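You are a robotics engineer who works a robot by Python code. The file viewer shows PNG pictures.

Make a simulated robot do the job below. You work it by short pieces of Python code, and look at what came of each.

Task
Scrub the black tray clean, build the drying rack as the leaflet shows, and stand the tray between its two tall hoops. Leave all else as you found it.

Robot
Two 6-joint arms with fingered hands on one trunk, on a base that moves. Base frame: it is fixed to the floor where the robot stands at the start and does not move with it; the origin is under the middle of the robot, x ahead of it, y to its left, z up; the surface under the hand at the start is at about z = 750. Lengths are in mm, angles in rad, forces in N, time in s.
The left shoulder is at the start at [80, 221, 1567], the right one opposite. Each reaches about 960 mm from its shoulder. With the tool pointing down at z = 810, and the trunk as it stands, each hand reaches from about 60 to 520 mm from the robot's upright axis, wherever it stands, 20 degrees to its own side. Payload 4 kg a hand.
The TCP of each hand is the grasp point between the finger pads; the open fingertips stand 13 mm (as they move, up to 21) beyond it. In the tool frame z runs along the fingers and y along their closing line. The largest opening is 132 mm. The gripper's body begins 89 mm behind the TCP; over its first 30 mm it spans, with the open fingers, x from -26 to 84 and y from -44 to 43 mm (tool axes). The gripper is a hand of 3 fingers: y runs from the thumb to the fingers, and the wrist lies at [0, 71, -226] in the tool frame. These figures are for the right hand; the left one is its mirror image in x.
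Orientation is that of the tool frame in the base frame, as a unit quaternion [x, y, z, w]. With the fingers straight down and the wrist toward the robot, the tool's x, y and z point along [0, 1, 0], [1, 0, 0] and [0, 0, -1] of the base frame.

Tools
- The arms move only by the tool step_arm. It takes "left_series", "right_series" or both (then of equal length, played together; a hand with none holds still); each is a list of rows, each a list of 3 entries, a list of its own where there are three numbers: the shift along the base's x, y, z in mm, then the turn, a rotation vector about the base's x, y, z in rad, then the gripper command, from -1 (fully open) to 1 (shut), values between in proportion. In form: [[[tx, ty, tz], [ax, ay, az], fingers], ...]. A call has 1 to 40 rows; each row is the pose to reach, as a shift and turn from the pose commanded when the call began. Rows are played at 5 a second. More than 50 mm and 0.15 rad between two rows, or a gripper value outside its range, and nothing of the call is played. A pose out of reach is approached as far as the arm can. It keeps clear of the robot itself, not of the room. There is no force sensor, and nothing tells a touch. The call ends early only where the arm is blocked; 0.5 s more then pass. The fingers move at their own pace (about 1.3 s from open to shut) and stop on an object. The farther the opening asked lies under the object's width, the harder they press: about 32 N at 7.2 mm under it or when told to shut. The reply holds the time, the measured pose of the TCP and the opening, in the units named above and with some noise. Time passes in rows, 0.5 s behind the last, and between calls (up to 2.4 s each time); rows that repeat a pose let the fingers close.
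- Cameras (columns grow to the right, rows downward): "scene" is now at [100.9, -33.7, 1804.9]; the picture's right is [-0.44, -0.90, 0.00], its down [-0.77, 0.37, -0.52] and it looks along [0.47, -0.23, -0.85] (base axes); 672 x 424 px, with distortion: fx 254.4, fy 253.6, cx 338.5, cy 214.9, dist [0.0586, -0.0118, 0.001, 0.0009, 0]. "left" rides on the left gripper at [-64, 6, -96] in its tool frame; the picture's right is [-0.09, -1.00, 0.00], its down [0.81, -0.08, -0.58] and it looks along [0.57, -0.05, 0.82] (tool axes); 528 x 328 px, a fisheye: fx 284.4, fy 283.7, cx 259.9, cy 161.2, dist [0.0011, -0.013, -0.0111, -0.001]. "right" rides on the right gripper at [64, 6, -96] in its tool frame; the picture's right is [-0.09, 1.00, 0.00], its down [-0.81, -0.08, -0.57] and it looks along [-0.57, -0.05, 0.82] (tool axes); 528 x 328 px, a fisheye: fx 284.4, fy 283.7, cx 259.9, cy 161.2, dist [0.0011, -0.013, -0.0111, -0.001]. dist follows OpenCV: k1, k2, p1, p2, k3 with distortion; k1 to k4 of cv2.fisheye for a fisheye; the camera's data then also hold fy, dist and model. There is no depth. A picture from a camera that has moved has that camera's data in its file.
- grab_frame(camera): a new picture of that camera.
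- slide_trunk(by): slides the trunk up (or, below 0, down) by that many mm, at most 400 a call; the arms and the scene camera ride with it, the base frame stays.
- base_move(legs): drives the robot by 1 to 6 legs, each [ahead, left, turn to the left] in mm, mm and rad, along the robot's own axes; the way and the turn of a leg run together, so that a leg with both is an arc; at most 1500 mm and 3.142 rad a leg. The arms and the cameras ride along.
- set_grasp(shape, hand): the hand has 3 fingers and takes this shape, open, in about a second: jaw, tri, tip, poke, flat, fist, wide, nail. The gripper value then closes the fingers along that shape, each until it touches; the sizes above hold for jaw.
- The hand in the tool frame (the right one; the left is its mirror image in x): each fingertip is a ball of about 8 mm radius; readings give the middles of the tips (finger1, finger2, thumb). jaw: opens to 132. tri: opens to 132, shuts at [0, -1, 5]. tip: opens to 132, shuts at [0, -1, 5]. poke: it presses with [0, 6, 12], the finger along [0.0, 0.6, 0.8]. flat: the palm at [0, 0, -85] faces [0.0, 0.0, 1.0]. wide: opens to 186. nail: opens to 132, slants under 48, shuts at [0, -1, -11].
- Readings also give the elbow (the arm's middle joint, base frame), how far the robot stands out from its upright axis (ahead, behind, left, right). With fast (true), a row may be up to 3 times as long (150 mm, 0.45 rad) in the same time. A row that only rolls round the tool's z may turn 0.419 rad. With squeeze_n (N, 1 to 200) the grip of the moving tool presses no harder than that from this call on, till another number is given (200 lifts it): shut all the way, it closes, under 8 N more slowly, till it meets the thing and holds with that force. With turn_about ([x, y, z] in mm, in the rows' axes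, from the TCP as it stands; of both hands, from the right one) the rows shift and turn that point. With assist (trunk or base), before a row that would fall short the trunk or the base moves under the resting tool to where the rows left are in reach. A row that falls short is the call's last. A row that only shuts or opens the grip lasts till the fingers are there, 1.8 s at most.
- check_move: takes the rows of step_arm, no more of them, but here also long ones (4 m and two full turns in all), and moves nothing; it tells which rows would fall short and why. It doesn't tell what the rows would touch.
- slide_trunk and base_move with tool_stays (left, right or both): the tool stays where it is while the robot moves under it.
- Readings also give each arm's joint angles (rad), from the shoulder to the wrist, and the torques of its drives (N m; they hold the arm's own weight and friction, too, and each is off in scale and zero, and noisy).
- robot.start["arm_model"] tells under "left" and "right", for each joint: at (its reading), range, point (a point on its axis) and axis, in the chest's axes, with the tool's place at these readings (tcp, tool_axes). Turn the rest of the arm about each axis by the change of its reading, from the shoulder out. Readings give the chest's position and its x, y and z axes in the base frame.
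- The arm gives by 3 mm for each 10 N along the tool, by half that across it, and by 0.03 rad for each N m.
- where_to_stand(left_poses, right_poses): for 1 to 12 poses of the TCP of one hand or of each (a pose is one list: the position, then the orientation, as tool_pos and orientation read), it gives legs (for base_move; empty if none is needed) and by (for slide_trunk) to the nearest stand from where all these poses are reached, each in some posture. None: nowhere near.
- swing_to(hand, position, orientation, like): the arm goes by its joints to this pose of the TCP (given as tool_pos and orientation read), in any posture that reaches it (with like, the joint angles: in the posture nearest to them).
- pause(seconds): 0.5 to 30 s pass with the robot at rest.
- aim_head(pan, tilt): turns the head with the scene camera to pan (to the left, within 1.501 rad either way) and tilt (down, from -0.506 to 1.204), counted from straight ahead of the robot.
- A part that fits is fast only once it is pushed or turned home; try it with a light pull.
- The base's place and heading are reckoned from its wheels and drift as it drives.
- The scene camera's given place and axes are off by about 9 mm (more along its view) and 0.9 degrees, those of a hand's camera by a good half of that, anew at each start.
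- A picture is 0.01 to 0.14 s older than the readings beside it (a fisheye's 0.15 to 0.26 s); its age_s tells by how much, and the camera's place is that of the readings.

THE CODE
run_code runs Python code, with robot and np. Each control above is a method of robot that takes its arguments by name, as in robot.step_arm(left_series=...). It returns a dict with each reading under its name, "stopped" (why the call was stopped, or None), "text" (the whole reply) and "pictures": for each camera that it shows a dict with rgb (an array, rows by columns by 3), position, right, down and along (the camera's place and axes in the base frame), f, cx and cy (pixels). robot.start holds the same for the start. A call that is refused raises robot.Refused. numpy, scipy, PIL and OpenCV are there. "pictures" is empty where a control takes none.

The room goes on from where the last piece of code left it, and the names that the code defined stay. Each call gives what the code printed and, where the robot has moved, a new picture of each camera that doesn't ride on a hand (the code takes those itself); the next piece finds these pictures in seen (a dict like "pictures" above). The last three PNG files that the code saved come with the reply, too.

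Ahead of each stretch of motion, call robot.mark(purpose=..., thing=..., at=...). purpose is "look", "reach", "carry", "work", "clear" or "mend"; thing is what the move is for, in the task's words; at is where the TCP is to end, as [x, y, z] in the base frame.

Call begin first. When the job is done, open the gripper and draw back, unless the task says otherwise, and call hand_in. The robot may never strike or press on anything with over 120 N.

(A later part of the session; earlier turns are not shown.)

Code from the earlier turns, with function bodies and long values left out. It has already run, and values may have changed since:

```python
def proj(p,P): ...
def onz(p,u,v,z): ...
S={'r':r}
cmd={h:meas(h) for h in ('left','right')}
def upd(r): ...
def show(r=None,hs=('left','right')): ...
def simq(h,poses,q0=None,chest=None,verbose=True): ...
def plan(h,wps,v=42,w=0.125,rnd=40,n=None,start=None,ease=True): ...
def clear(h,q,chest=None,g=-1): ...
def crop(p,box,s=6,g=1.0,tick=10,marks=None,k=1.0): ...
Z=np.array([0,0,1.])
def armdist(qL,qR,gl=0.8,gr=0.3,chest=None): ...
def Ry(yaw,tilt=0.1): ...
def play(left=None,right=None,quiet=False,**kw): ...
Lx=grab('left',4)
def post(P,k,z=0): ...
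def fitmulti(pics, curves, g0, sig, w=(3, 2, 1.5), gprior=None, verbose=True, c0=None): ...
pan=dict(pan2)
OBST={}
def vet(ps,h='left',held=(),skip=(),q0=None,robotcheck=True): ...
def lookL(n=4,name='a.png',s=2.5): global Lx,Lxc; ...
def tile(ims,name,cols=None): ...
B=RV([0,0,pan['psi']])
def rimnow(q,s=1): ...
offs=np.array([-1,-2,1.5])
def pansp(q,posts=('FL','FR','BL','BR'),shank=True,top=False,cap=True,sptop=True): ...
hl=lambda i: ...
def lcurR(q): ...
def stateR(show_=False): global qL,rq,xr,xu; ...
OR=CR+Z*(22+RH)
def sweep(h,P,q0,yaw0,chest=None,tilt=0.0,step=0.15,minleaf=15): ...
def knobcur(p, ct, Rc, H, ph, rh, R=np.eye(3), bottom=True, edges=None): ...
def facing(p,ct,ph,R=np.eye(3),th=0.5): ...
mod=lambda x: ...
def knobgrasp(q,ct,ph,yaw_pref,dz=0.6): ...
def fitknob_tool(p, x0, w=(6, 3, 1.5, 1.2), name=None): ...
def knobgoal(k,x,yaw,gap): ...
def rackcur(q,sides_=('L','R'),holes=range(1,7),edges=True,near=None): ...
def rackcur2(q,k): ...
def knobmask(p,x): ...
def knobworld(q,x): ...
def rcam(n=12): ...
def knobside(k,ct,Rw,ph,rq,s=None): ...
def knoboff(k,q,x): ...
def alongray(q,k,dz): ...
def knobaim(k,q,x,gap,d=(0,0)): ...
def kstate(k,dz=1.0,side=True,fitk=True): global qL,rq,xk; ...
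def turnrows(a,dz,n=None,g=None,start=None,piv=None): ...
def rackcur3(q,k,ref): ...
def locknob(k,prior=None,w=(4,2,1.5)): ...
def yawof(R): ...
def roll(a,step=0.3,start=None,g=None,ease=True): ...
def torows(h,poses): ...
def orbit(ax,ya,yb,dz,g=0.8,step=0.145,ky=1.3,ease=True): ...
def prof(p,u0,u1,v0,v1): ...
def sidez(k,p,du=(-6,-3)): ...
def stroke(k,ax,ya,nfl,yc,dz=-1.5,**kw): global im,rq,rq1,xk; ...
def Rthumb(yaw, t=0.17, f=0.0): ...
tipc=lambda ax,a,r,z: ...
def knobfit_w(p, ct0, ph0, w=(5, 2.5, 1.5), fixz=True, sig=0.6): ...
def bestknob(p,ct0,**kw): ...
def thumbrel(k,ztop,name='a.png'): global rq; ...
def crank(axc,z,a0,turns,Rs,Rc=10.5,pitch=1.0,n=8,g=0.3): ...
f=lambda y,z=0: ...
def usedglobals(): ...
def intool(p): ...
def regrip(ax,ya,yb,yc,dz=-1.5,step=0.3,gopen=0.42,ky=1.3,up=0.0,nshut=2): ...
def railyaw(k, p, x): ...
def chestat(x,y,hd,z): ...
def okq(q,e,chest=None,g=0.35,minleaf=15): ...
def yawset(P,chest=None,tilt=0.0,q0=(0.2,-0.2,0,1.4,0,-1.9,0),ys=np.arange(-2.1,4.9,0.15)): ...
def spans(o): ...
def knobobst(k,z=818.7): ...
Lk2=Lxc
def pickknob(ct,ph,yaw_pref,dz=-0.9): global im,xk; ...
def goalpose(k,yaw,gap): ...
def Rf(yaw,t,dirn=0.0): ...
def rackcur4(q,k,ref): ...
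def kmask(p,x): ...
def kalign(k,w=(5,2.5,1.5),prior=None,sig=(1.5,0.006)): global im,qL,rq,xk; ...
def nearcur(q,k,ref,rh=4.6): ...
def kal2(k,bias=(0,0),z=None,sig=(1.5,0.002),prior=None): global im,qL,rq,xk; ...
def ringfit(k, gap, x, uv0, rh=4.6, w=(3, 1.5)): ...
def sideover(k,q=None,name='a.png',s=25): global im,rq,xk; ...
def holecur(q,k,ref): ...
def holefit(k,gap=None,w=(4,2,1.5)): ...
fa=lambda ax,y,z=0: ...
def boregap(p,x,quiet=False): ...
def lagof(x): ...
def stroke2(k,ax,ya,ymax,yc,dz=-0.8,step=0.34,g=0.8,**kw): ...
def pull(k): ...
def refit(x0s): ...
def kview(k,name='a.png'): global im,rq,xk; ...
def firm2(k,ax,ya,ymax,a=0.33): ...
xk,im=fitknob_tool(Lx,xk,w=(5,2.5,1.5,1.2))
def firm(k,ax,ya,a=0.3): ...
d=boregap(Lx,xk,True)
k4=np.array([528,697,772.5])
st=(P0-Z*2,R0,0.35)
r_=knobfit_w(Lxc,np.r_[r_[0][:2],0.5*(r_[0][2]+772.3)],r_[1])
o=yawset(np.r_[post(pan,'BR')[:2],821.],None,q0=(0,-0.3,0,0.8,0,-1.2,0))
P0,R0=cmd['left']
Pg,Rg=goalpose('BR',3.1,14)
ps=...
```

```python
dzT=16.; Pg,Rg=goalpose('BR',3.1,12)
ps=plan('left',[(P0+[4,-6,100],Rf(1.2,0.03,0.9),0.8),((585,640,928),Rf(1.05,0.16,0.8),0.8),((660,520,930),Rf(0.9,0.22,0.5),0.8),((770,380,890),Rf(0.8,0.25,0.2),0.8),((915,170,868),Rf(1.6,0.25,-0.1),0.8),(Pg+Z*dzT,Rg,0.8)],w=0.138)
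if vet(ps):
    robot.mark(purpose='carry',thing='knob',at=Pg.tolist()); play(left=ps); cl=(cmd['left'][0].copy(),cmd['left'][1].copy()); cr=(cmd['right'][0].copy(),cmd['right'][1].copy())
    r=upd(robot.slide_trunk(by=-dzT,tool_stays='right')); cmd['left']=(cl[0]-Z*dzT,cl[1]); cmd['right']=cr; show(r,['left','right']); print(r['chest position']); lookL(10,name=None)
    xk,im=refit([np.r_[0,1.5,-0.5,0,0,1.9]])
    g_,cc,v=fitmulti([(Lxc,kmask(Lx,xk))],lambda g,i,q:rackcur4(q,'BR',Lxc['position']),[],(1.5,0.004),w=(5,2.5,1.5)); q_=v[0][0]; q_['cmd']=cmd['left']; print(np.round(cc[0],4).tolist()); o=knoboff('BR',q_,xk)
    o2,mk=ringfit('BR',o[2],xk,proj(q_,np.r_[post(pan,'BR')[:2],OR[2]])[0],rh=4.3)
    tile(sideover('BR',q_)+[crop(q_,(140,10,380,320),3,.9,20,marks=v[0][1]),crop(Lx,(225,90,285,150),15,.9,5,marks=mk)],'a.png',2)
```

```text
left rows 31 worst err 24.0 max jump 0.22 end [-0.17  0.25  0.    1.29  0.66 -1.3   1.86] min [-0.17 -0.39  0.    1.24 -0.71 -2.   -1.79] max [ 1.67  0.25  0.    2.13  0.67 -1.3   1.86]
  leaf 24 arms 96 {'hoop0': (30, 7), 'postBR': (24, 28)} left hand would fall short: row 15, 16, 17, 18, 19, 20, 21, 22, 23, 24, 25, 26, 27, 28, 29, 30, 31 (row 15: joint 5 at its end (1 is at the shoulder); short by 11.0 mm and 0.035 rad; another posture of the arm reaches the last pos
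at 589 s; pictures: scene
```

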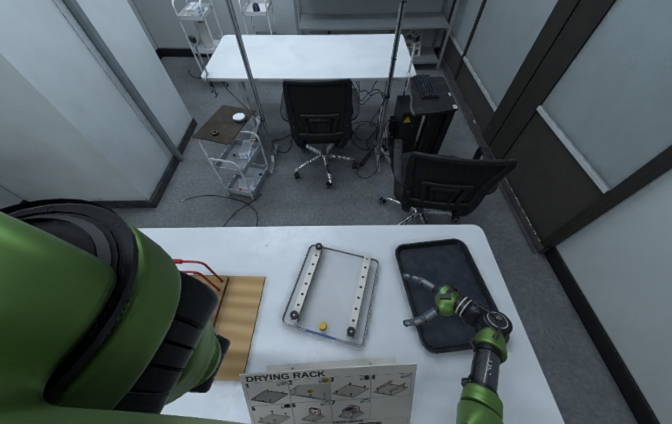

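```python
def tab(ps,h='left',q0=None,chest=None):
    qs=simq(h,ps,q0,chest,verbose=False)
    for i,(p,q) in enumerate(zip(ps,qs)): print(i+1,np.round(p[0]).astype(int),round(yawof(p[1]),2),np.round(q[[0,1,3,4,5,6]],2),int(clear(h,q,chest,p[2])['leaf']))
ps=plan('left',[(P0+[4,-6,100],Rf(1.2,0.03,0.9),0.8),((585,640,928),Rf(1.05,0.16,0.8),0.8),((660,520,930),Rf(0.9,0.25,0.5),0.8),((785,380,885),Rf(0.8,0.36,0.2),0.8),((925,170,862),Rf(1.6,0.34,-0.15),0.8),(Pg+Z*dzT,Rg,0.8)],w=0.138)
tab(ps); ok=vet(ps)
```

```text
1 [527 694 798] 1.24 [ 1.67  0.15  1.25 -0.71 -1.33 -1.58] 52
2 [528 691 839] 1.22 [ 1.66  0.1   1.43 -0.69 -1.41 -1.67] 44
3 [539 681 878] 1.18 [ 1.65  0.05  1.61 -0.66 -1.47 -1.75] 38
4 [561 661 905] 1.11 [ 1.6  -0.03  1.78 -0.63 -1.5  -1.79] 35
5 [587 634 924] 1.05 [ 1.53 -0.12  1.92 -0.61 -1.51 -1.79] 33
6 [610 600 929] 0.99 [ 1.45 -0.2   2.01 -0.6  -1.52 -1.75] 33
7 [632 565 929] 0.95 [ 1.35 -0.28  2.08 -0.59 -1.52 -1.69] 33
8 [655 530 929] 0.9 [ 1.23 -0.35  2.13 -0.59 -1.53 -1.6 ] 37
9 [680 497 923] 0.87 [ 1.1  -0.39  2.14 -0.6  -1.56 -1.48] 39
10 [707 467 913] 0.84 [ 0.95 -0.41  2.13 -0.6  -1.58 -1.35] 39
11 [734 437 903] 0.82 [ 0.79 -0.41  2.1  -0.59 -1.62 -1.21] 36
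12 [761 407 894] 0.79 [ 0.65 -0.4   2.06 -0.58 -1.65 -1.08] 31
13 [787 375 886] 0.81 [ 0.51 -0.36  2.02 -0.55 -1.72 -0.94] 24
14 [811 342 881] 0.92 [ 0.4  -0.3   1.96 -0.48 -1.83 -0.76] 20
15 [834 307 877] 1.05 [ 0.31 -0.23  1.9  -0.38 -1.94 -0.56] 26
16 [857 273 873] 1.19 [ 0.24 -0.16  1.83 -0.26 -2.   -0.36] 27
17 [879 238 869] 1.33 [ 0.18 -0.1   1.76 -0.12 -2.   -0.16] 31
18 [902 204 866] 1.47 [ 0.13 -0.02  1.67  0.01 -2.    0.03] 35
19 [918 176 863] 1.61 [ 0.09  0.04  1.6   0.12 -2.    0.22] 40
20 [925 154 862] 1.75 [ 0.06  0.07  1.56  0.22 -1.97  0.4 ] 46
21 [929 136 862] 1.89 [ 0.03  0.1   1.52  0.3  -1.94  0.57] 50
22 [931 119 861] 2.03 [ 0.01  0.12  1.49  0.37 -1.9   0.74] 55
23 [933 103 861] 2.16 [-0.01  0.14  1.46  0.44 -1.85  0.89] 59
24 [934  86 861] 2.29 [-0.03  0.16  1.44  0.5  -1.8   1.04] 63
25 [936  69 861] 2.42 [-0.06  0.18  1.41  0.55 -1.73  1.18] 67
26 [938  53 860] 2.55 [-0.08  0.2   1.39  0.59 -1.65  1.32] 71
27 [940  36 860] 2.69 [-0.1   0.21  1.36  0.62 -1.57  1.45] 74
28 [942  20 860] 2.82 [-0.12  0.22  1.34  0.64 -1.49  1.58] 77
29 [944   3 860] 2.95 [-0.14  0.24  1.31  0.66 -1.4   1.71] 80
30 [945 -10 860] 3.05 [-0.16  0.25  1.3   0.66 -1.33  1.81] 82
31 [946 -16 860] 3.1 [-0.17  0.25  1.29  0.66 -1.3   1.86] 83
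left rows 31 worst err 5.5 max jump 0.2 end [-0.17  0.25  0.    1.29  0.66 -1.3   1.86] min [-0.17 -0.41  0.    1.25 -0.71 -2.   -1.79] max [ 1.67  0.25  0.    2.14  0.66 -1.3   1.86]
  leaf 20 arms 96 {'hoop0': (29, 7), 'postBR': (23, 28)} left hand would fall short: row 11, 12, 13, 14, 15, 16, 17, 18, 19, 20, 21, 22, 23, 24, 25, 26, 27, 28, 29, 30, 31 (row 11: the arm would meet the robot's body; short by 33.0 mm and 0.035 rad; another posture of the arm reaches th
at 589 s; pictures: scene
```

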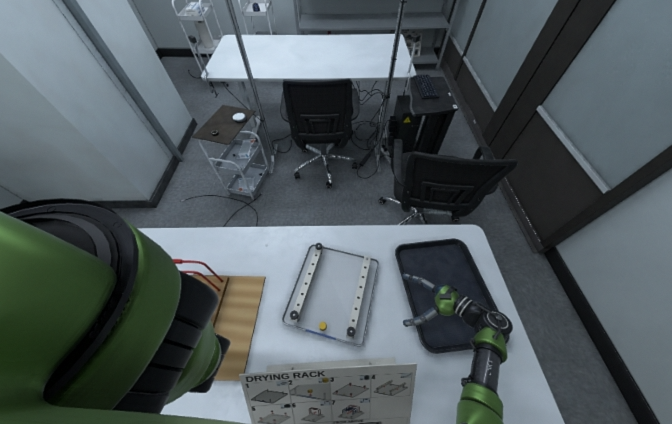

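```python
ps=plan('left',[(P0+[4,-6,100],Rf(1.2,0.03,0.9),0.8),((585,640,928),Rf(1.05,0.16,0.8),0.8),((672,520,928),Rf(0.85,0.2,0.5),0.8),((810,400,885),Rf(0.6,0.18,0.2),0.8),((945,270,862),Rf(1.0,0.22,0),0.8),((985,130,858),Rf(1.9,0.2,-0.15),0.8),(Pg+Z*dzT,Rg,0.8)],w=0.14)
if vet(ps):
    robot.mark(purpose='carry',thing='knob',at=Pg.tolist()); play(left=ps); cl=(cmd['left'][0].copy(),cmd['left'][1].copy()); cr=(cmd['right'][0].copy(),cmd['right'][1].copy())
    r=upd(robot.slide_trunk(by=-dzT,tool_stays='right')); cmd['left']=(cl[0]-Z*dzT,cl[1]); cmd['right']=cr; show(r,['left','right']); print(r['chest position']); lookL(10,name=None)
    xk,im=refit([np.r_[0,1.5,-0.5,0,0,1.9]])
    g_,cc,v=fitmulti([(Lxc,kmask(Lx,xk))],lambda g,i,q:rackcur4(q,'BR',Lxc['position']),[],(1.5,0.004),w=(5,2.5,1.5)); q_=v[0][0]; q_['cmd']=cmd['left']; print(np.round(cc[0],4).tolist()); o=knoboff('BR',q_,xk)
    o2,mk=ringfit('BR',o[2],xk,proj(q_,np.r_[post(pan,'BR')[:2],OR[2]])[0],rh=4.3)
    tile(sideover('BR',q_)+[crop(q_,(140,10,380,320),3,.9,20,marks=v[0][1]),crop(Lx,(225,90,285,150),15,.9,5,marks=mk)],'a.png',2)
else: tab(ps)
```

```text
left rows 33 worst err 15.2 max jump 0.19 end [-0.17  0.25  0.    1.29  0.66 -1.3   1.86] min [-0.17 -0.33  0.    1.22 -0.71 -2.   -1.79] max [ 1.67  0.31  0.    2.1   0.67 -1.3   1.86]
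  leaf 25 arms 96 {'hoop0': (29, 7), 'hoop1': (30, 8), 'postBL': (27, 20), 'postBR': (23, 30)} left hand would fall short: row 18, 19, 20, 21, 22, 23, 24, 25, 26, 27, 28, 29, 30, 31, 32, 33 (row 18: joint 5 at its end (1 is at the shoulder); short by 20.0 mm and 0.087 rad; another posture of the arm reaches the last pose; w
1 [527 694 798] 1.24 [ 1.67  0.15  1.25 -0.71 -1.33 -1.58] 52
2 [528 691 840] 1.22 [ 1.66  0.1   1.43 -0.69 -1.41 -1.68] 44
3 [539 681 879] 1.18 [ 1.65  0.04  1.61 -0.66 -1.47 -1.75] 38
4 [562 660 906] 1.11 [ 1.59 -0.04  1.78 -0.63 -1.5  -1.79] 35
5 [589 633 924] 1.04 [ 1.52 -0.12  1.92 -0.61 -1.51 -1.79] 33
6 [614 600 928] 0.98 [ 1.43 -0.19  2.   -0.61 -1.52 -1.75] 34
7 [639 566 928] 0.92 [ 1.32 -0.26  2.06 -0.61 -1.54 -1.7 ] 32
8 [664 532 927] 0.86 [ 1.19 -0.31  2.1  -0.62 -1.57 -1.63] 34
9 [693 502 921] 0.81 [ 1.04 -0.33  2.1  -0.64 -1.6  -1.55] 33
10 [724 475 912] 0.75 [ 0.9  -0.32  2.06 -0.65 -1.64 -1.46] 30
11 [755 448 902] 0.69 [ 0.76 -0.3   2.02 -0.65 -1.68 -1.38] 26
12 [785 421 893] 0.64 [ 0.63 -0.26  1.96 -0.65 -1.71 -1.32] 25
13 [816 394 885] 0.63 [ 0.52 -0.2   1.89 -0.64 -1.76 -1.22] 29
14 [846 365 879] 0.7 [ 0.42 -0.13  1.81 -0.6  -1.84 -1.08] 29
15 [876 336 874] 0.79 [ 0.35 -0.06  1.72 -0.54 -1.92 -0.93] 34
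16 [906 307 869] 0.87 [ 0.28  0.03  1.62 -0.47 -1.97 -0.77] 39
17 [934 277 864] 0.98 [ 0.23  0.11  1.51 -0.38 -2.   -0.59] 54
18 [949 250 862] 1.13 [ 0.19  0.15  1.44 -0.27 -2.   -0.4 ] 64
19 [957 227 861] 1.27 [ 0.17  0.18  1.4  -0.16 -2.   -0.22] 72
20 [963 206 860] 1.41 [ 0.14  0.21  1.35 -0.04 -2.   -0.04] 80
21 [970 184 860] 1.55 [ 0.12  0.24  1.31  0.08 -2.    0.14] 90
22 [976 162 859] 1.7 [ 0.1   0.28  1.27  0.19 -2.    0.31] 101
23 [979 142 859] 1.84 [ 0.08  0.3   1.24  0.29 -1.98  0.48] 108
24 [980 123 858] 1.98 [ 0.06  0.31  1.23  0.38 -1.93  0.64] 109
25 [978 105 858] 2.12 [ 0.04  0.31  1.22  0.46 -1.87  0.8 ] 109
26 [974  88 858] 2.26 [ 0.01  0.3   1.23  0.52 -1.81  0.96] 106
27 [969  71 859] 2.39 [-0.01  0.3   1.24  0.57 -1.75  1.11] 103
28 [965  54 859] 2.53 [-0.04  0.29  1.25  0.62 -1.67  1.26] 99
29 [960  37 859] 2.67 [-0.07  0.28  1.26  0.65 -1.59  1.4 ] 95
30 [956  20 859] 2.8 [-0.1   0.27  1.27  0.67 -1.5   1.55] 91
31 [951   3 859] 2.94 [-0.13  0.26  1.28  0.67 -1.41  1.69] 87
32 [947 -10 859] 3.05 [-0.16  0.25  1.29  0.67 -1.33  1.81] 84
33 [946 -16 860] 3.1 [-0.17  0.25  1.29  0.66 -1.3   1.86] 83
at 589 s; pictures: scene
```

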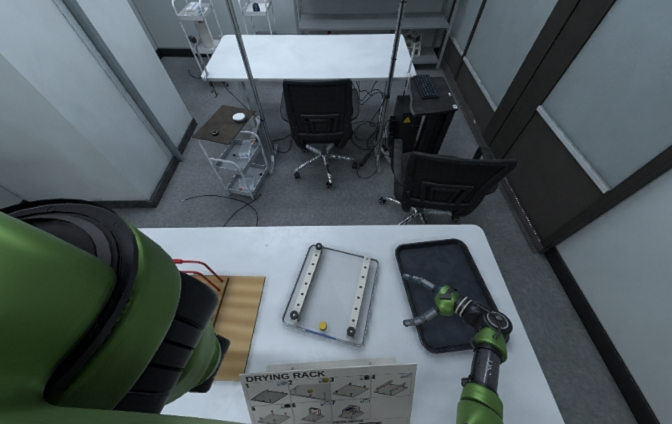

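```python
ps=plan('left',[(P0+[4,-6,100],Rf(1.2,0.03,0.9),0.8),((585,640,928),Rf(1.05,0.16,0.8),0.8),((672,520,928),Rf(0.85,0.2,0.5),0.8),((810,400,885),Rf(0.65,0.24,0.2),0.8),((940,260,862),Rf(1.1,0.42,0),0.8),((970,120,858),Rf(2.0,0.28,-0.15),0.8),(Pg+Z*dzT,Rg,0.8)],w=0.14)
if vet(ps):
    robot.mark(purpose='carry',thing='knob',at=Pg.tolist()); play(left=ps); cl=(cmd['left'][0].copy(),cmd['left'][1].copy()); cr=(cmd['right'][0].copy(),cmd['right'][1].copy())
    r=upd(robot.slide_trunk(by=-dzT,tool_stays='right')); cmd['left']=(cl[0]-Z*dzT,cl[1]); cmd['right']=cr; show(r,['left','right']); print(r['chest position']); lookL(10,name=None)
    xk,im=refit([np.r_[0,1.5,-0.5,0,0,1.9]])
    g_,cc,v=fitmulti([(Lxc,kmask(Lx,xk))],lambda g,i,q:rackcur4(q,'BR',Lxc['position']),[],(1.5,0.004),w=(5,2.5,1.5)); q_=v[0][0]; q_['cmd']=cmd['left']; print(np.round(cc[0],4).tolist()); o=knoboff('BR',q_,xk)
    o2,mk=ringfit('BR',o[2],xk,proj(q_,np.r_[post(pan,'BR')[:2],OR[2]])[0],rh=4.3)
    tile(sideover('BR',q_)+[crop(q_,(140,10,380,320),3,.9,20,marks=v[0][1]),crop(Lx,(225,90,285,150),15,.9,5,marks=mk)],'a.png',2)
else: tab(ps)
```

```text
left rows 33 worst err 0.0 max jump 0.19 end [-0.17  0.25  0.    1.29  0.66 -1.3   1.86] min [-0.17 -0.33  0.    1.25 -0.71 -1.96 -1.79] max [ 1.67  0.25  0.    2.1   0.66 -1.3   1.86]
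  leaf 24 arms 96 {'hoop0': (29, 7), 'hoop1': (29, 8), 'postBL': (30, 21), 'postBR': (23, 30)} every row is in reach
left t 596.7 pos [944.9 -14.1 858.2] err [-1.    1.91 -1.31] rot [0.002, 0.006, -0.002] gap 22.6 q [-0.16  0.24  0.    1.31  0.67 -1.31  1.86] tq [ 0.26  9.94  0.62  5.59  0.56  0.09 -0.09]
left t 597.7 pos [944.3 -13.  842.4] err [-1.6   3.01 -1.11] rot [0.002, 0.006, -0.002] gap 22.6 q [-0.16  0.24  0.    1.3   0.67 -1.31  1.86] tq [-0.08 10.62  0.65  5.27  0.58  0.24 -0.09]
right t 597.7 pos [ 777.3 -137.6  879.3] err [-0.34 -1.23 -0.16] rot [-0.001, 0.002, 0.001] gap 131.3 q [ 0.26 -0.08  0.    1.38 -1.76  1.25 -0.56] tq [-1.43  7.91  0.7   7.27  0.92  0.34  0.07]
[389.8, 56.7, 1471.9]
cam-cmd [-0.46  3.24 -1.83] [[-11.9, 19.2, 5.5], [12.0, 18.7, 5.1], [-0.6, -17.5, 3.5]] 22.6
knob in tool [0.01, 2.2, -0.89] [0.003, 0.038, 1.831] rms 0.36
rms 0.58 n [345]
[-0.8459, -3.1859, 1.8101, 0.0053, 0.0005, -0.0066]
knob bottom - post top (fwd,left,up) [-2.55 -0.59 13.93] up [0.045, 0.004, 0.999]
ring [251.  115.3] 46 knob - post (fwd,left) [-1.33 -0.58]
up [0.04 0.   1.  ] hub bottom - post top [-2.55 -0.59 13.93]
at 598 s; pictures: scene, a.png
```

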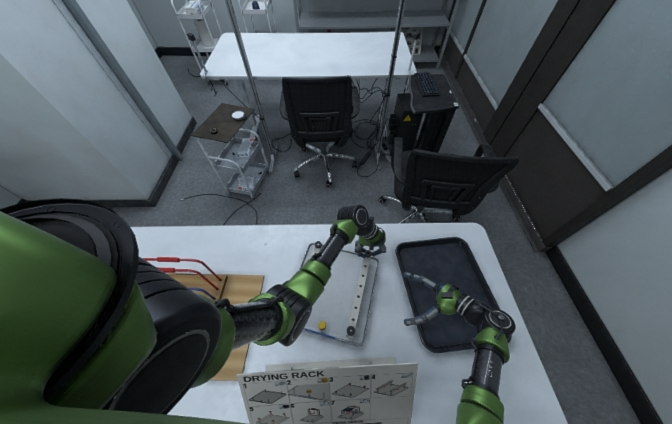

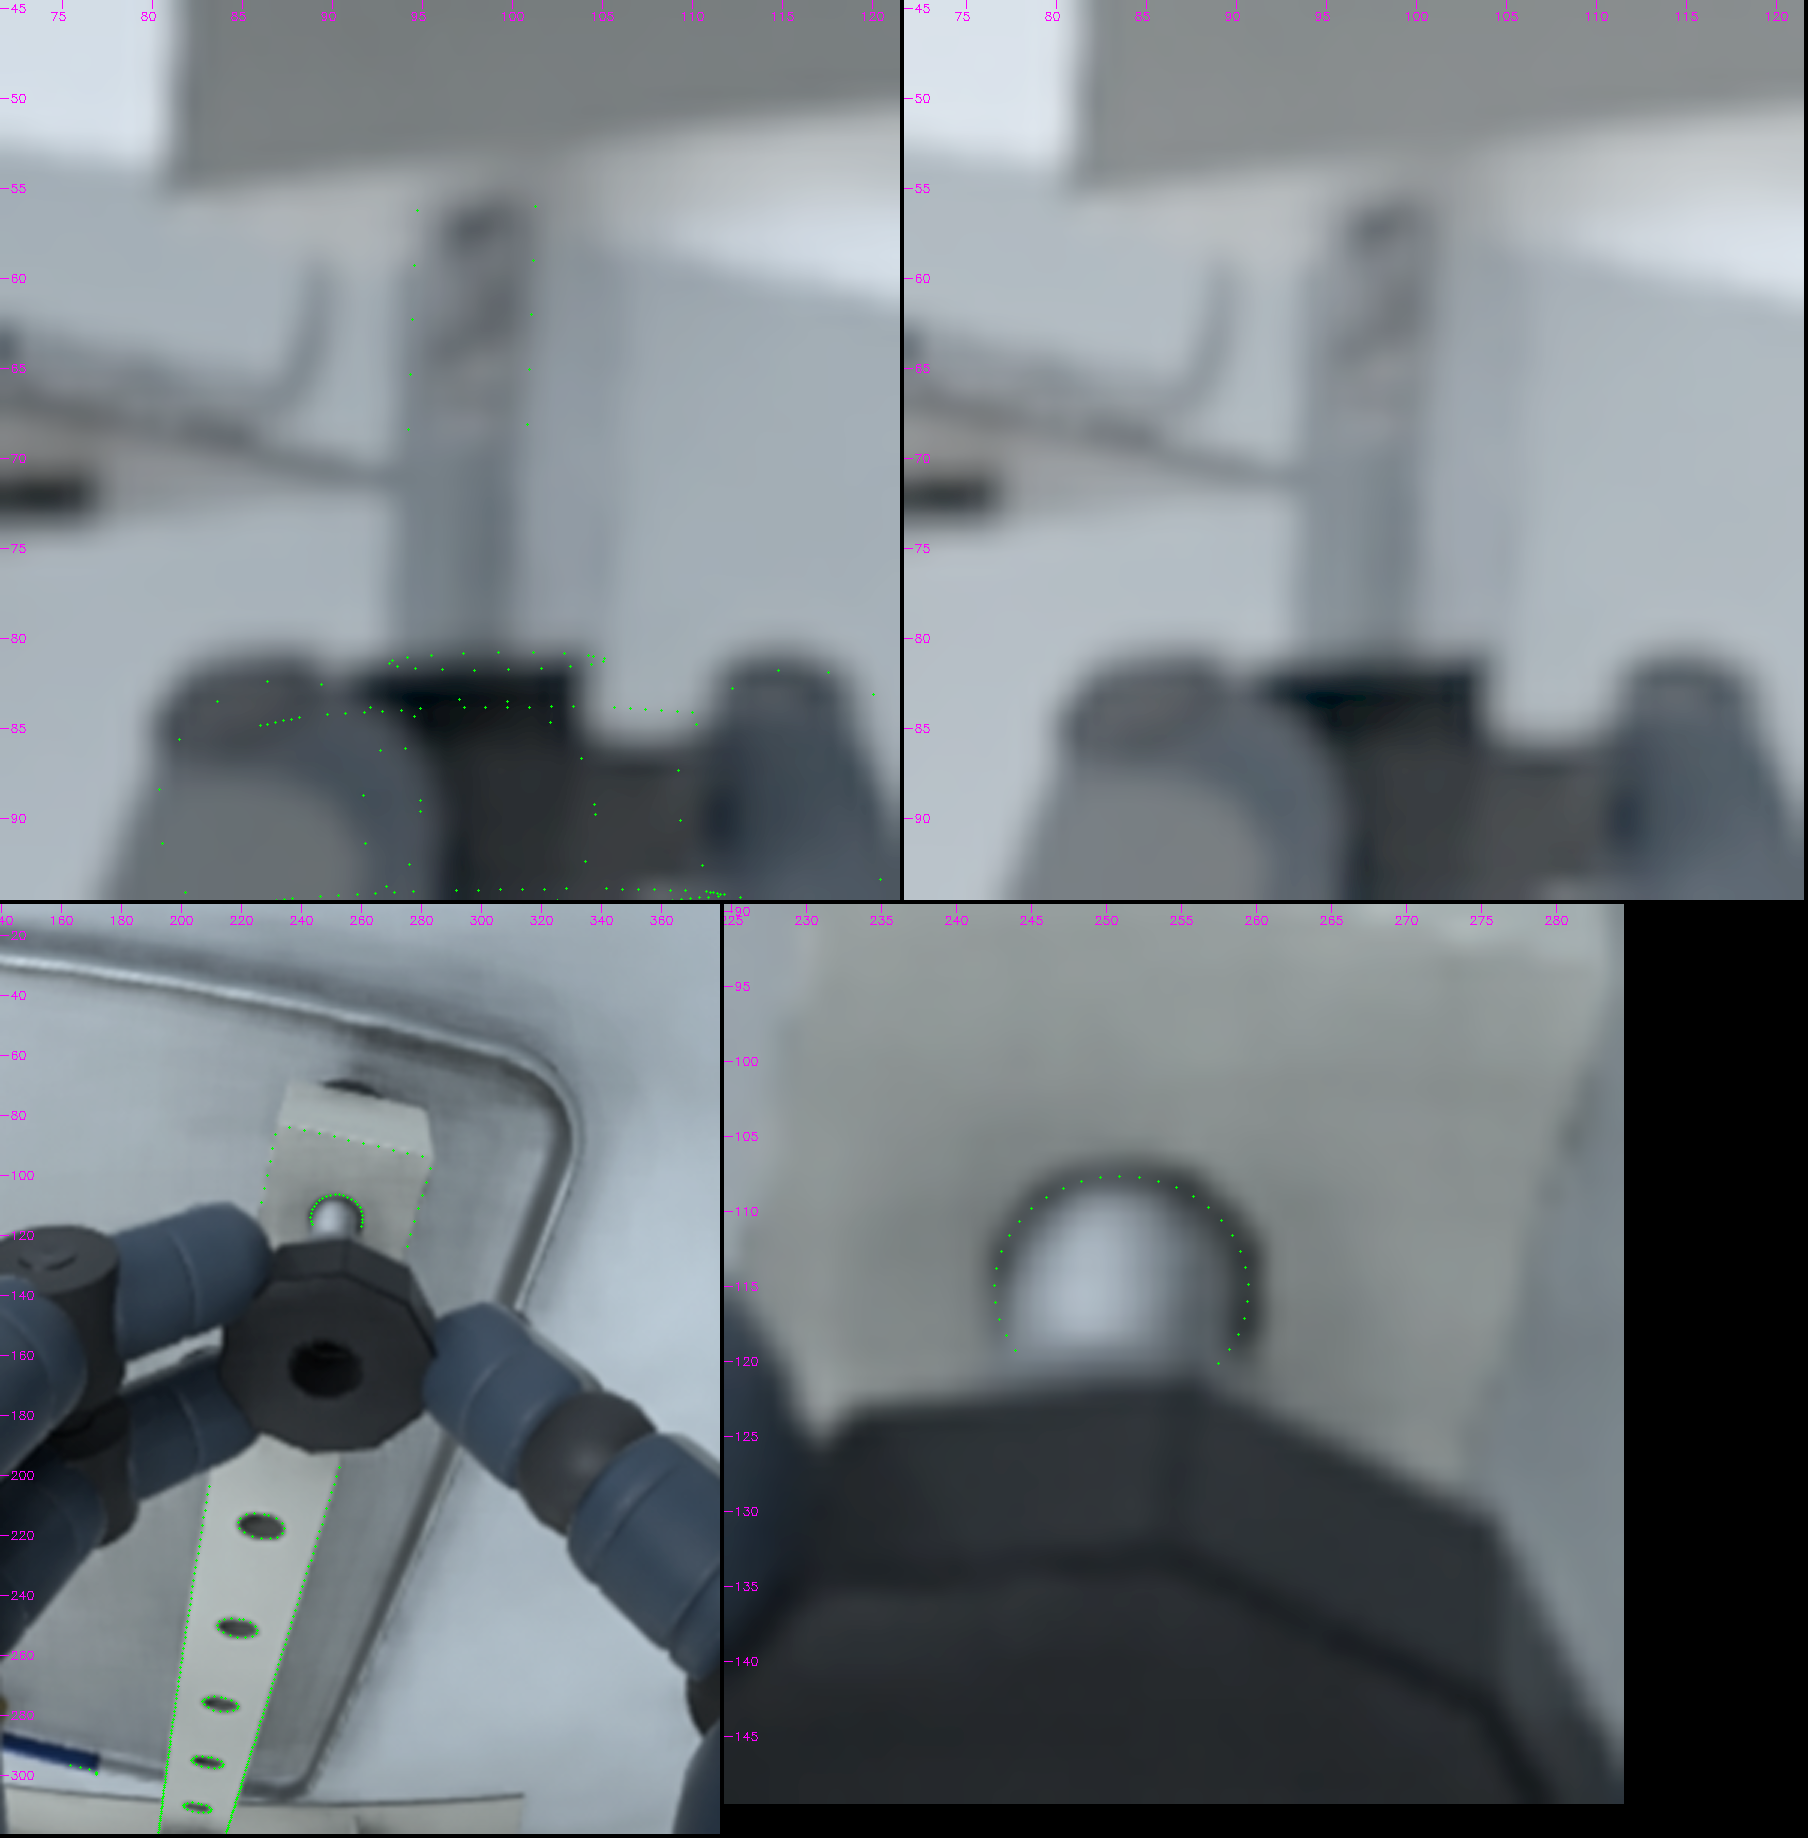

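```python
P0,R0=cmd['left']; d_=B@np.array([0.7,1.1,0]); ps=[(P0+d_-Z*z,R0,0.8) for z in (3.5,6.5,8.5)]
robot.mark(purpose='carry',thing='knob',at=ps[-1][0].tolist()); play(left=ps); lookL(10,name=None); xq=xk.copy(); xk,im=fitknob_tool(Lx,xk,w=(3,1.5,1.2))
o2,mk=ringfit('BR',6.0,0.5*(xq+xk),(252,122),rh=4.3)
tile(sideover('BR')+[crop(Lx,(225,90,285,150),15,.9,5,marks=mk)],'a.png',2)
```

```text
left t 598.6 pos [944.3 -12.4 832.9] err [-2.5   2.66 -2.11] rot [0.002, 0.008, -0.002] gap 22.6 q [-0.16  0.24  0.    1.27  0.67 -1.29  1.84] tq [-0.17 10.53  0.54  5.24  0.57  0.23 -0.09]
cam-cmd [-1.32  2.78 -2.28] [[-11.9, 19.2, 5.5], [12.0, 18.7, 5.1], [-0.6, -17.5, 3.5]] 22.6
knob in tool [0.2, 2.22, -0.59] [0.004, 0.048, 1.83] rms 0.37
ring [252.  124.5] 15 knob - post (fwd,left) [-0.44  0.43]
up [0.05 0.01 1.  ] hub bottom - post top [-2.49  2.17  2.83]
at 599 s; pictures: scene, a.png
```

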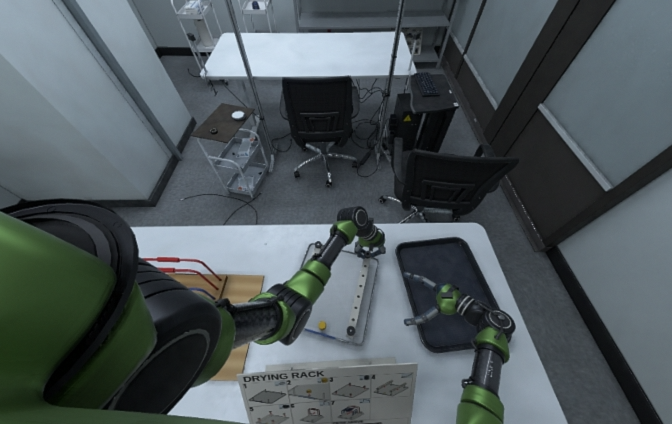

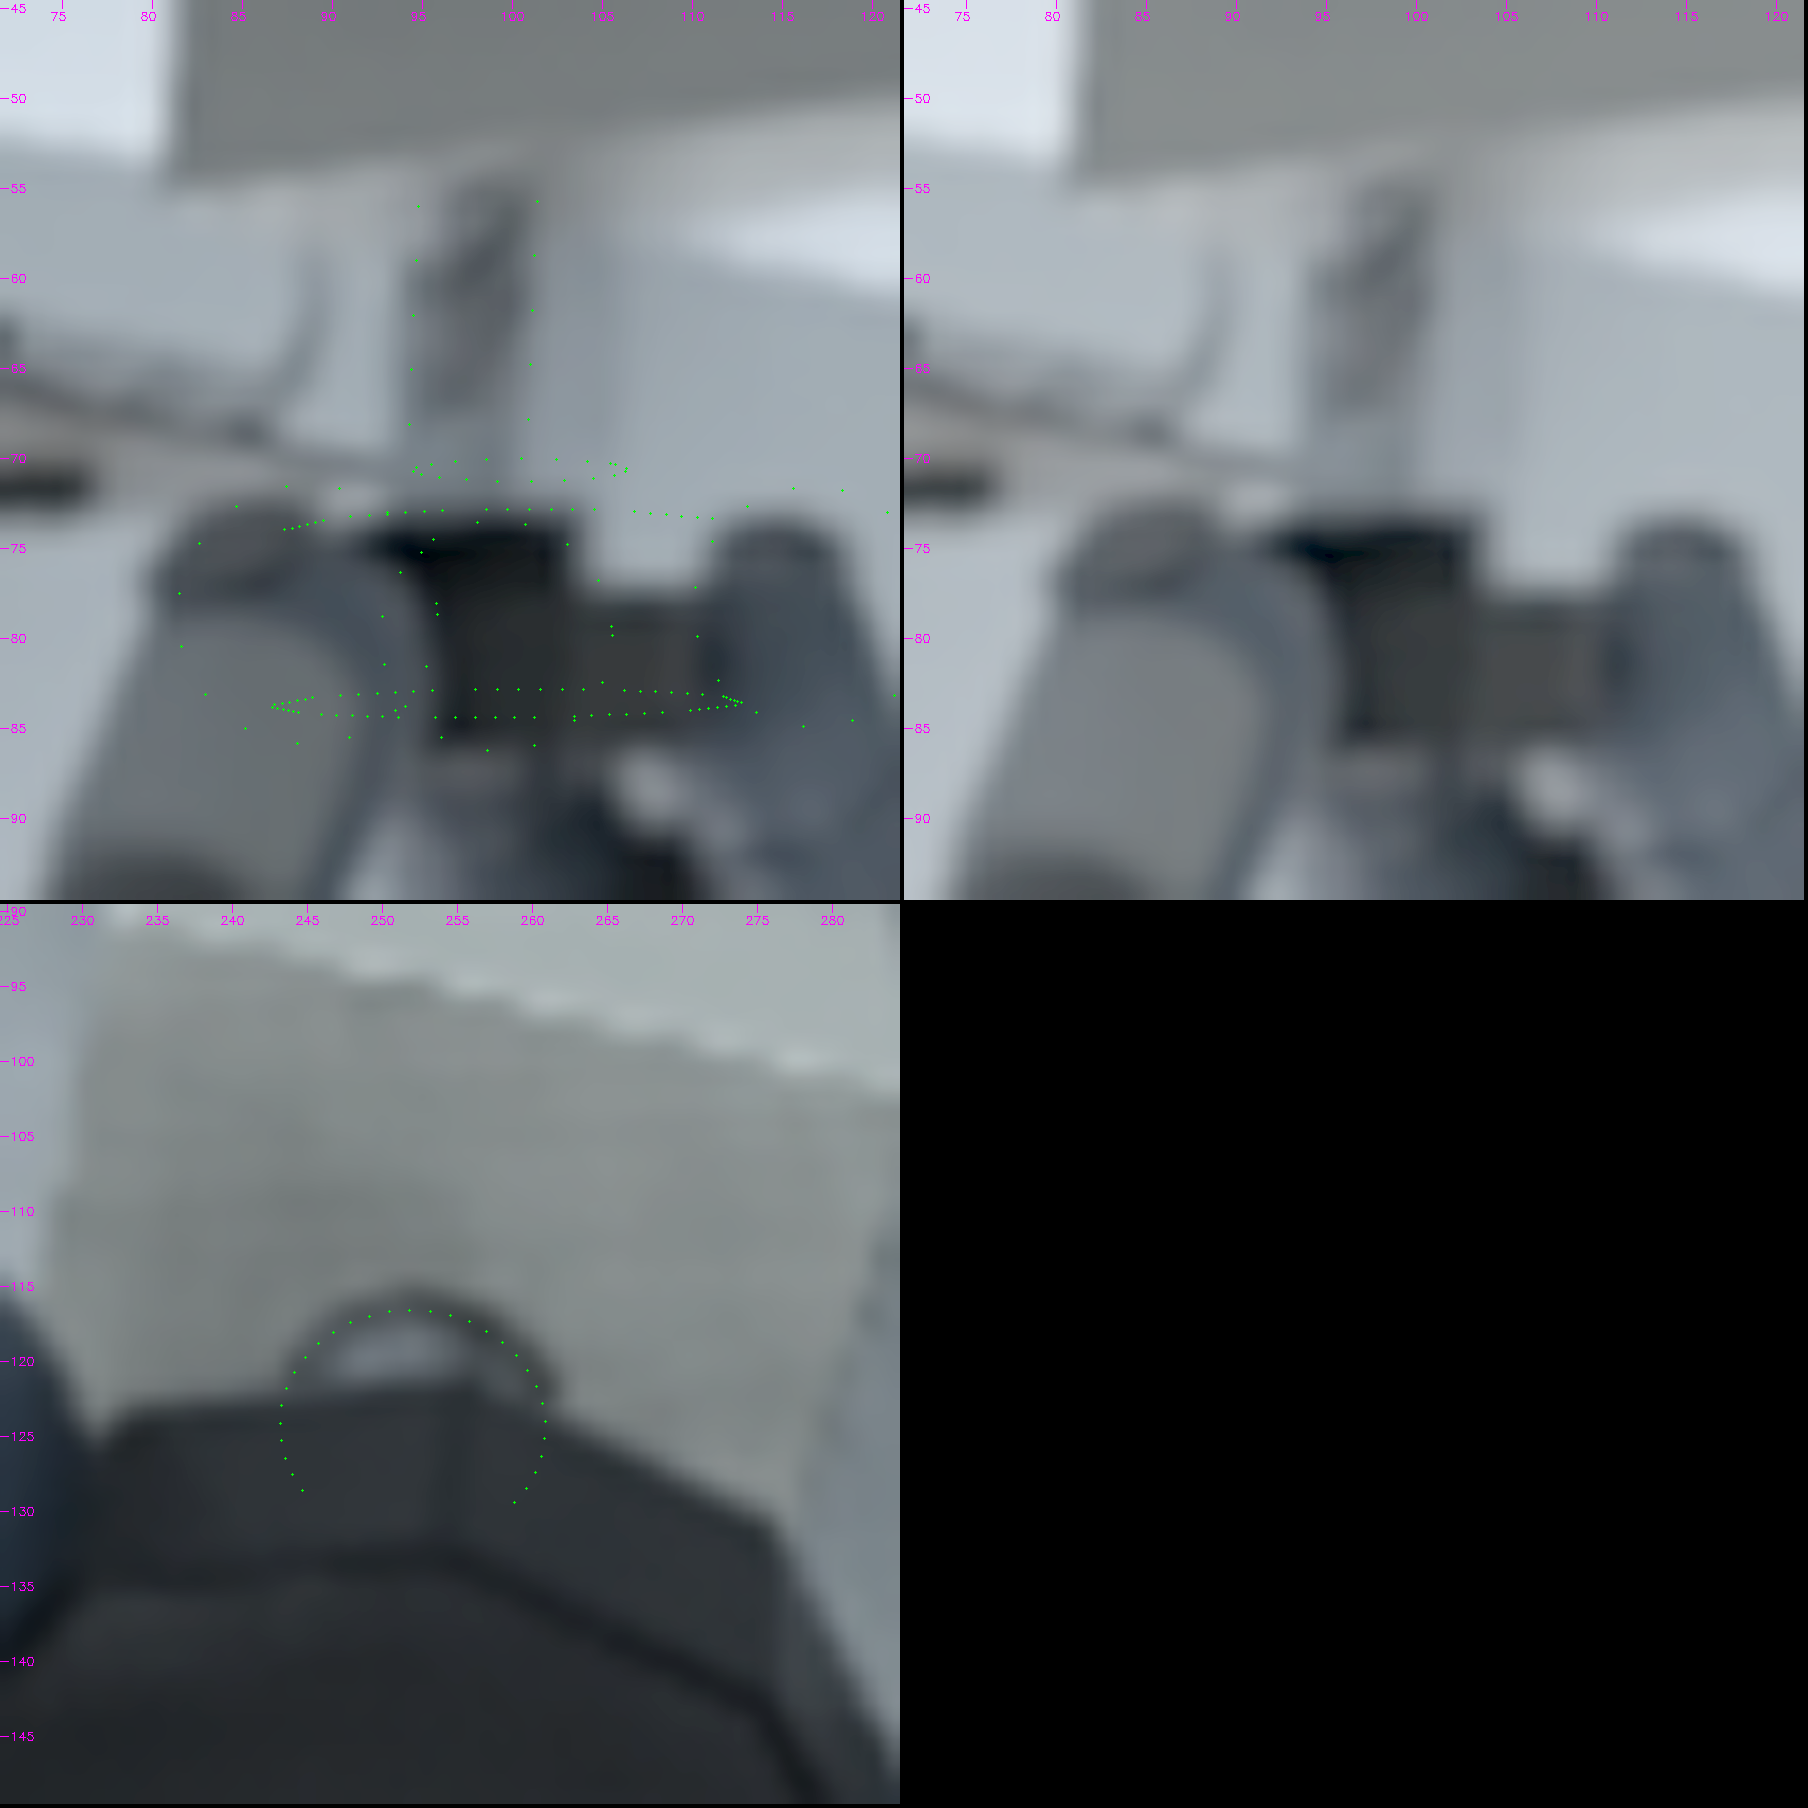

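```python
P0,R0=cmd['left']; d_=B@np.array([-0.1,0.1,0]); ps=[(P0+d_-Z*z,R0,0.8) for z in (2.5,4.5,6,7.5,9.5,12)]
robot.mark(purpose='carry',thing='knob',at=ps[-1][0].tolist()); play(left=ps); lookL(10,name=None); xk,im=fitknob_tool(Lx,xk,w=(5,2.5,1.5,1.2)); tile(sideover('BR')[1:]+[im],'a.png',2)
```

```text
left t 600.2 pos [945.4 -12.1 821. ] err [-1.32  2.84 -2.01] rot [0.002, 0.008, -0.002] gap 19.3 q [-0.16  0.25  0.    1.23  0.68 -1.26  1.81] tq [-0.41 10.25  0.59  5.63  0.48  0.12 -0.04]
cam-cmd [-0.69  1.46 -1.22] [[-11.6, 15.0, 4.1], [11.4, 13.8, 3.4], [-0.4, -14.4, 1.7]] 19.3
knob in tool [0.45, 2.74, -1.35] [0.038, 0.034, 1.684] rms 0.17
up [0.03 0.04 1.  ] hub bottom - post top [-1.77  1.17 -7.35]
at 600 s; pictures: scene, a.png
```

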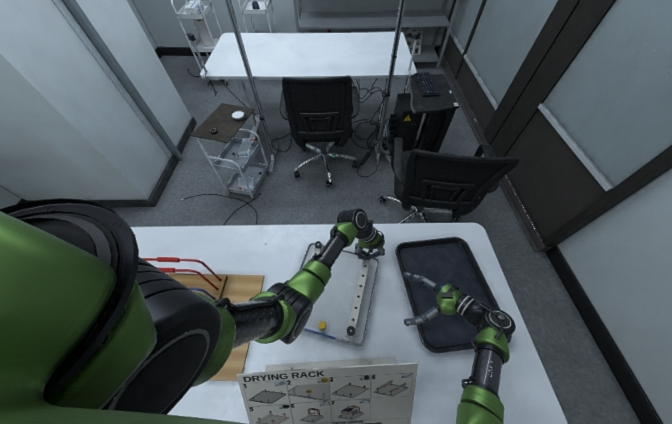

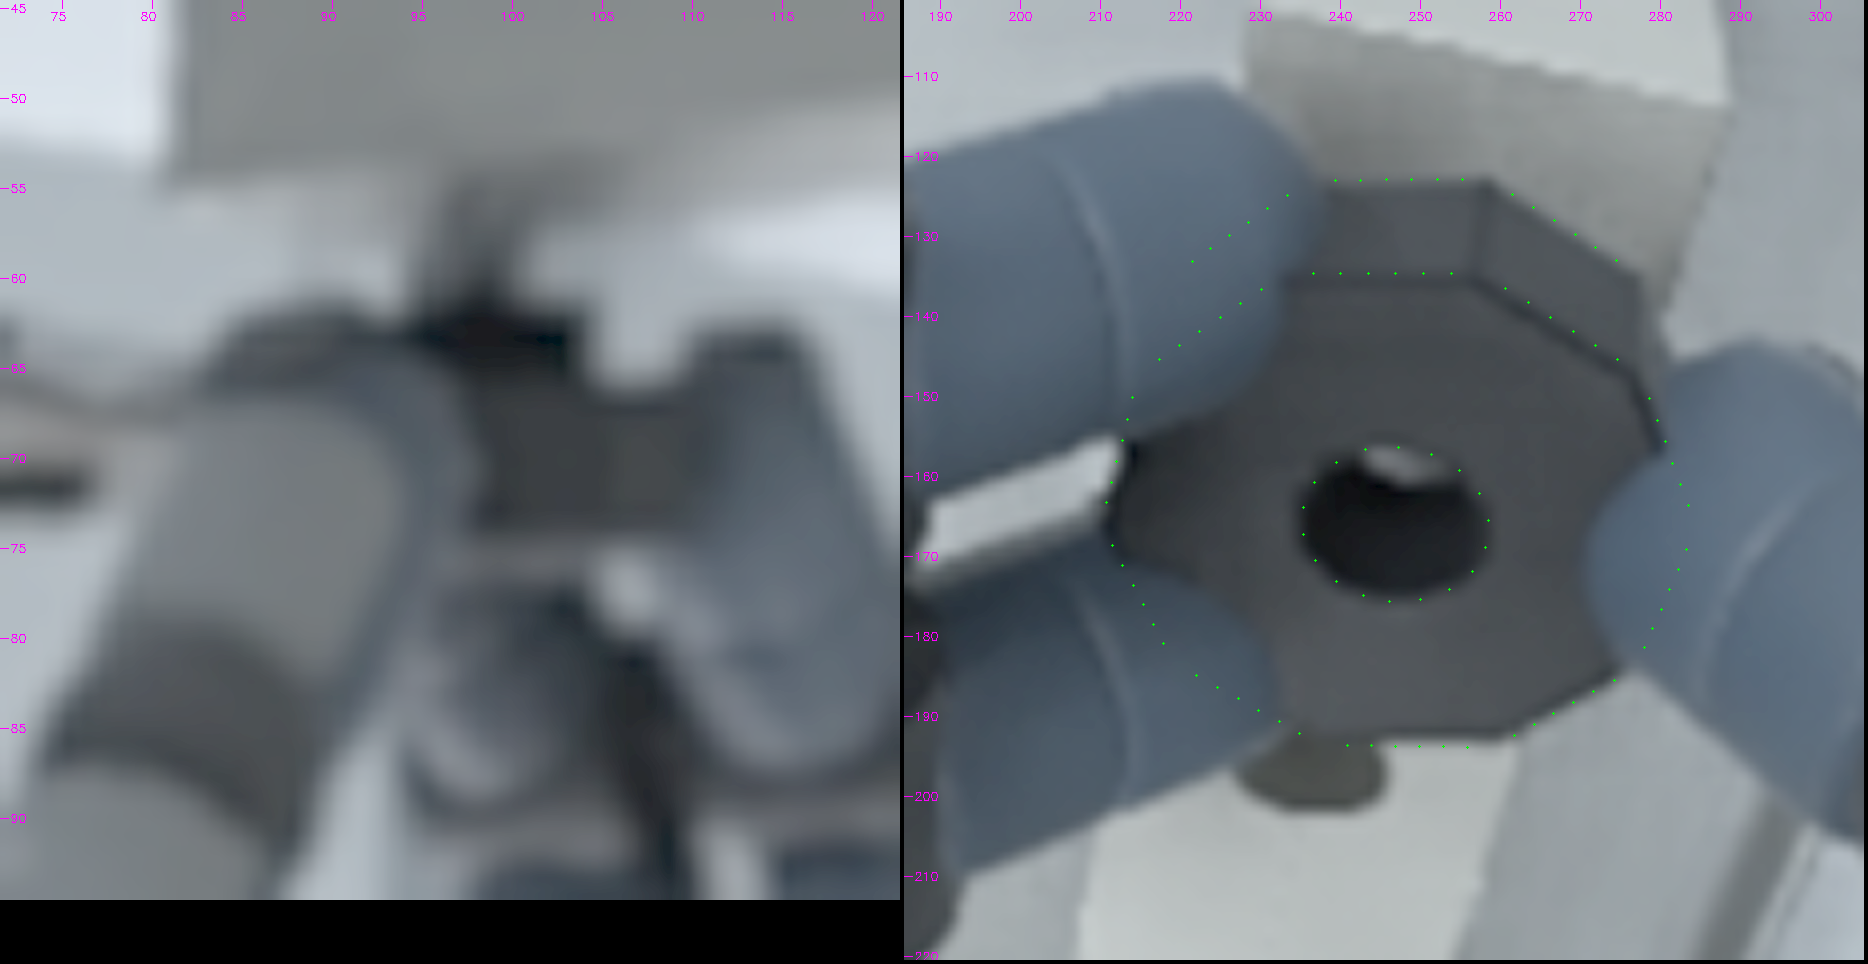

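```python
P0,R0=cmd['left']; axR=P0+R0@np.array([0.3,2.2,0]); axR[2]=824.6; print(axR)
yb=3.1+(1.684-1.885)+np.pi/5
ps=[(P0,R0,0.42)]+orbit(axR,3.1,yb,0,g=0.42,step=0.14)
if vet(ps,skip=('postBR','railR')):
    robot.mark(purpose='reach',thing='knob',at=ps[-1][0].tolist()); play(left=ps); xk[5]=1.8; kview('BR')
```

```text
[946.51 -12.73 824.6 ]
left rows 5 worst err 0.0 max jump 0.15 end [-0.2   0.18  0.    1.32  0.52 -1.01  2.25] min [-0.2   0.18  0.    1.22  0.52 -1.25  1.81] max [-0.16  0.26  0.    1.32  0.68 -1.01  2.25]
  leaf 52 arms 99 {} every row is in reach
left t 602.6 pos [944.5 -12.6 823.2] err [-2.5   1.34 -1.4 ] rot [0.001, 0.006, -0.002] gap 37.5 q [-0.2   0.18  0.    1.33  0.53 -1.02  2.25] tq [-0.53  9.17  0.59  5.67  0.25  0.39 -0.03]
cam-cmd [ 0.02  2.01 -1.84] [[-11.8, 26.7, 6.0], [12.4, 27.9, 4.3], [0.1, -28.5, 3.8]] 37.5
knob in tool [-0.77, 0.92, -0.14] [0.022, 0.013, 1.916] rms 0.24
   post top under knob top 9.72 contrast 4 24
at 603 s; pictures: scene, a.png
```

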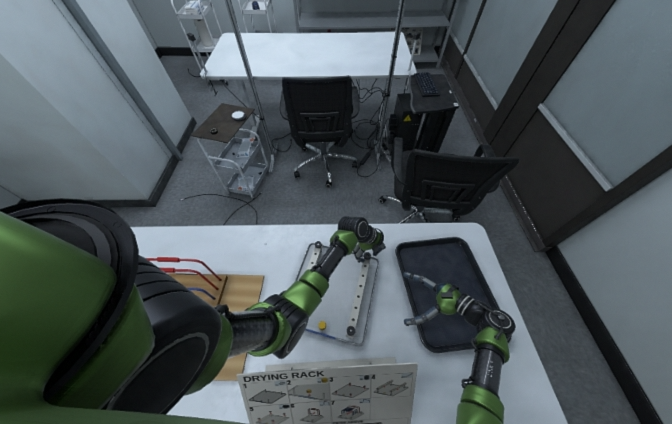

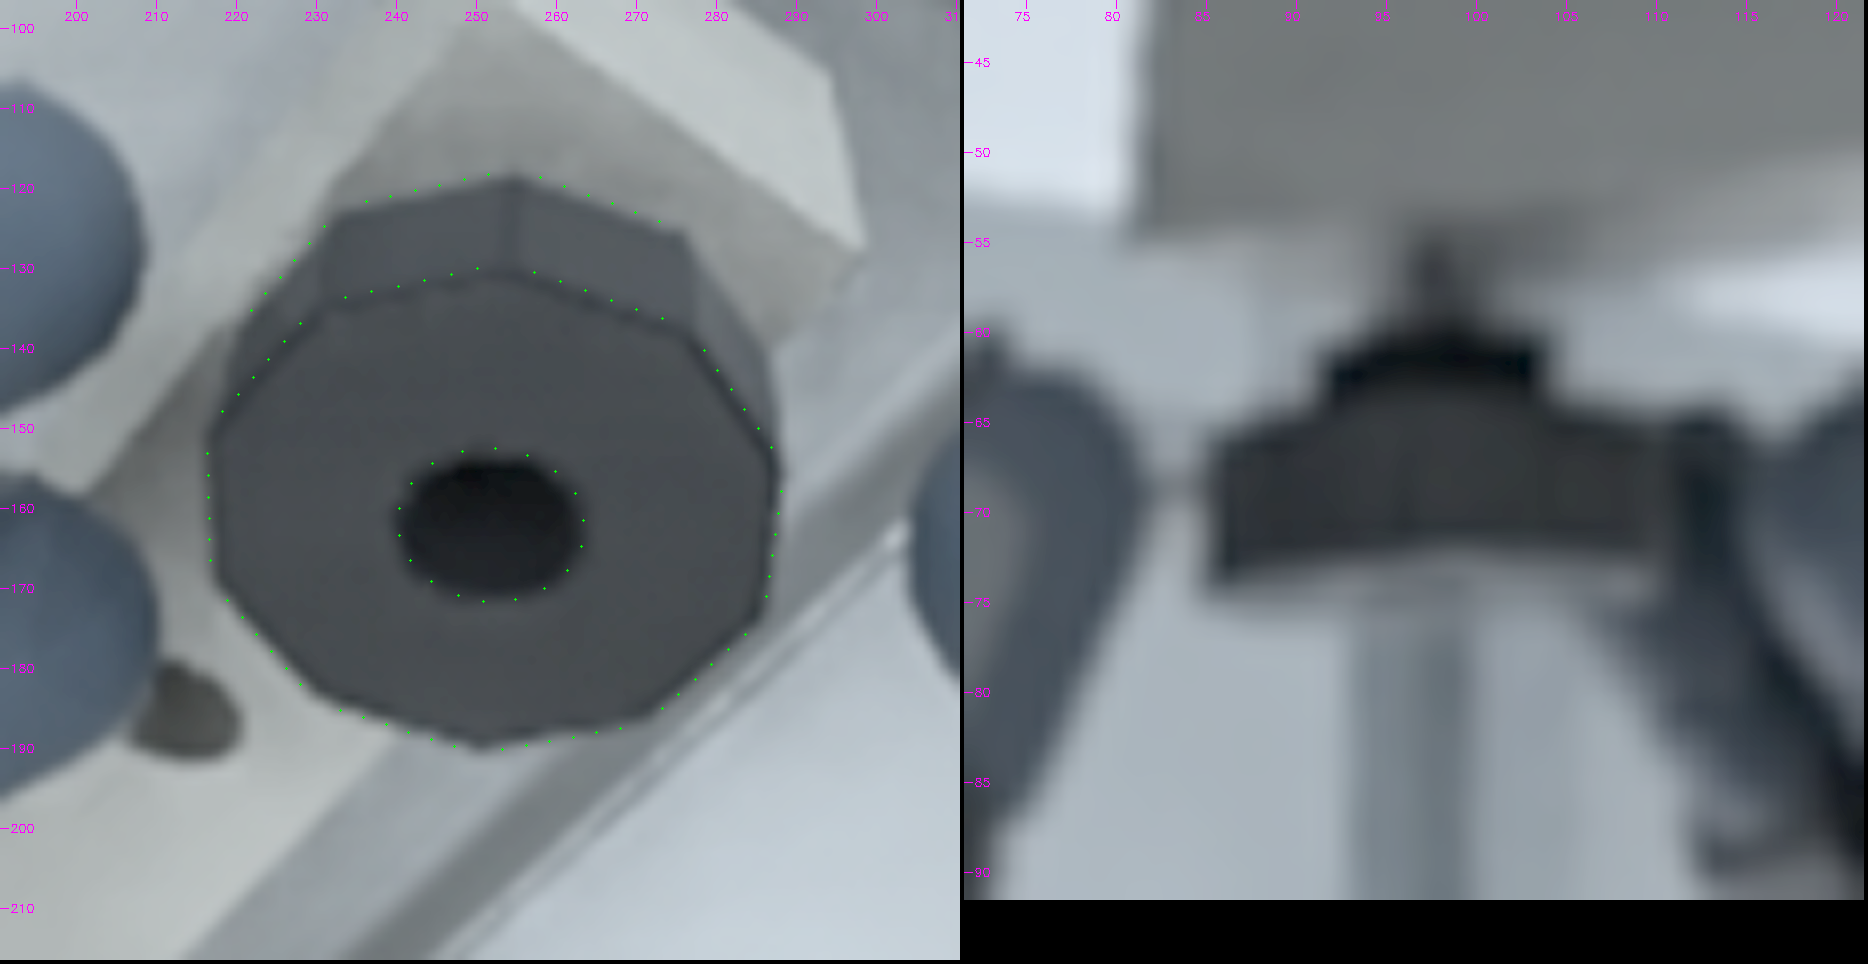

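```python
axR=np.array([946.9,-12.9,824.4])
ps=[(fa(axR,yb),Ry(yb,0),0.8)]+orbit(axR-Z*1.2,yb,-1.8,-1.5,step=0.33)
if vet(ps,skip=('postBR','railR')):
    robot.mark(purpose='work',thing='knob',at=ps[-1][0].tolist()); play(left=ps,squeeze_n=10); kview('BR')
```

```text
left rows 19 worst err 0.0 max jump 0.36 end [-0.34  0.16  0.    1.35 -0.32 -0.87 -2.64] min [-0.43  0.16  0.    0.57 -0.7  -1.92 -2.64] max [-0.15  0.66  0.    1.35  0.7  -0.87  2.25]
  leaf 42 arms 67 {} every row is in reach
left t 607.7 pos [947.5 -11.1 820.8] err [-0.67  2.1  -0.9 ] rot [-0.001, 0.007, 0.001] gap 23.0 q [-0.34  0.14  0.    1.37 -0.31 -0.88 -2.65] tq [-0.1   8.57  0.58  5.7  -0.03  0.47 -0.07]
cam-cmd [ 0.03  1.49 -1.09] [[-12.0, 19.6, 5.1], [12.3, 17.2, 5.3], [-0.4, -19.0, 2.9]] 23.0
knob in tool [-0.48, 0.82, -1.31] [0.009, -0.004, 1.99] rms 0.29
   post top under knob top 5.65 contrast 66 25
at 608 s; pictures: scene, a.png
```

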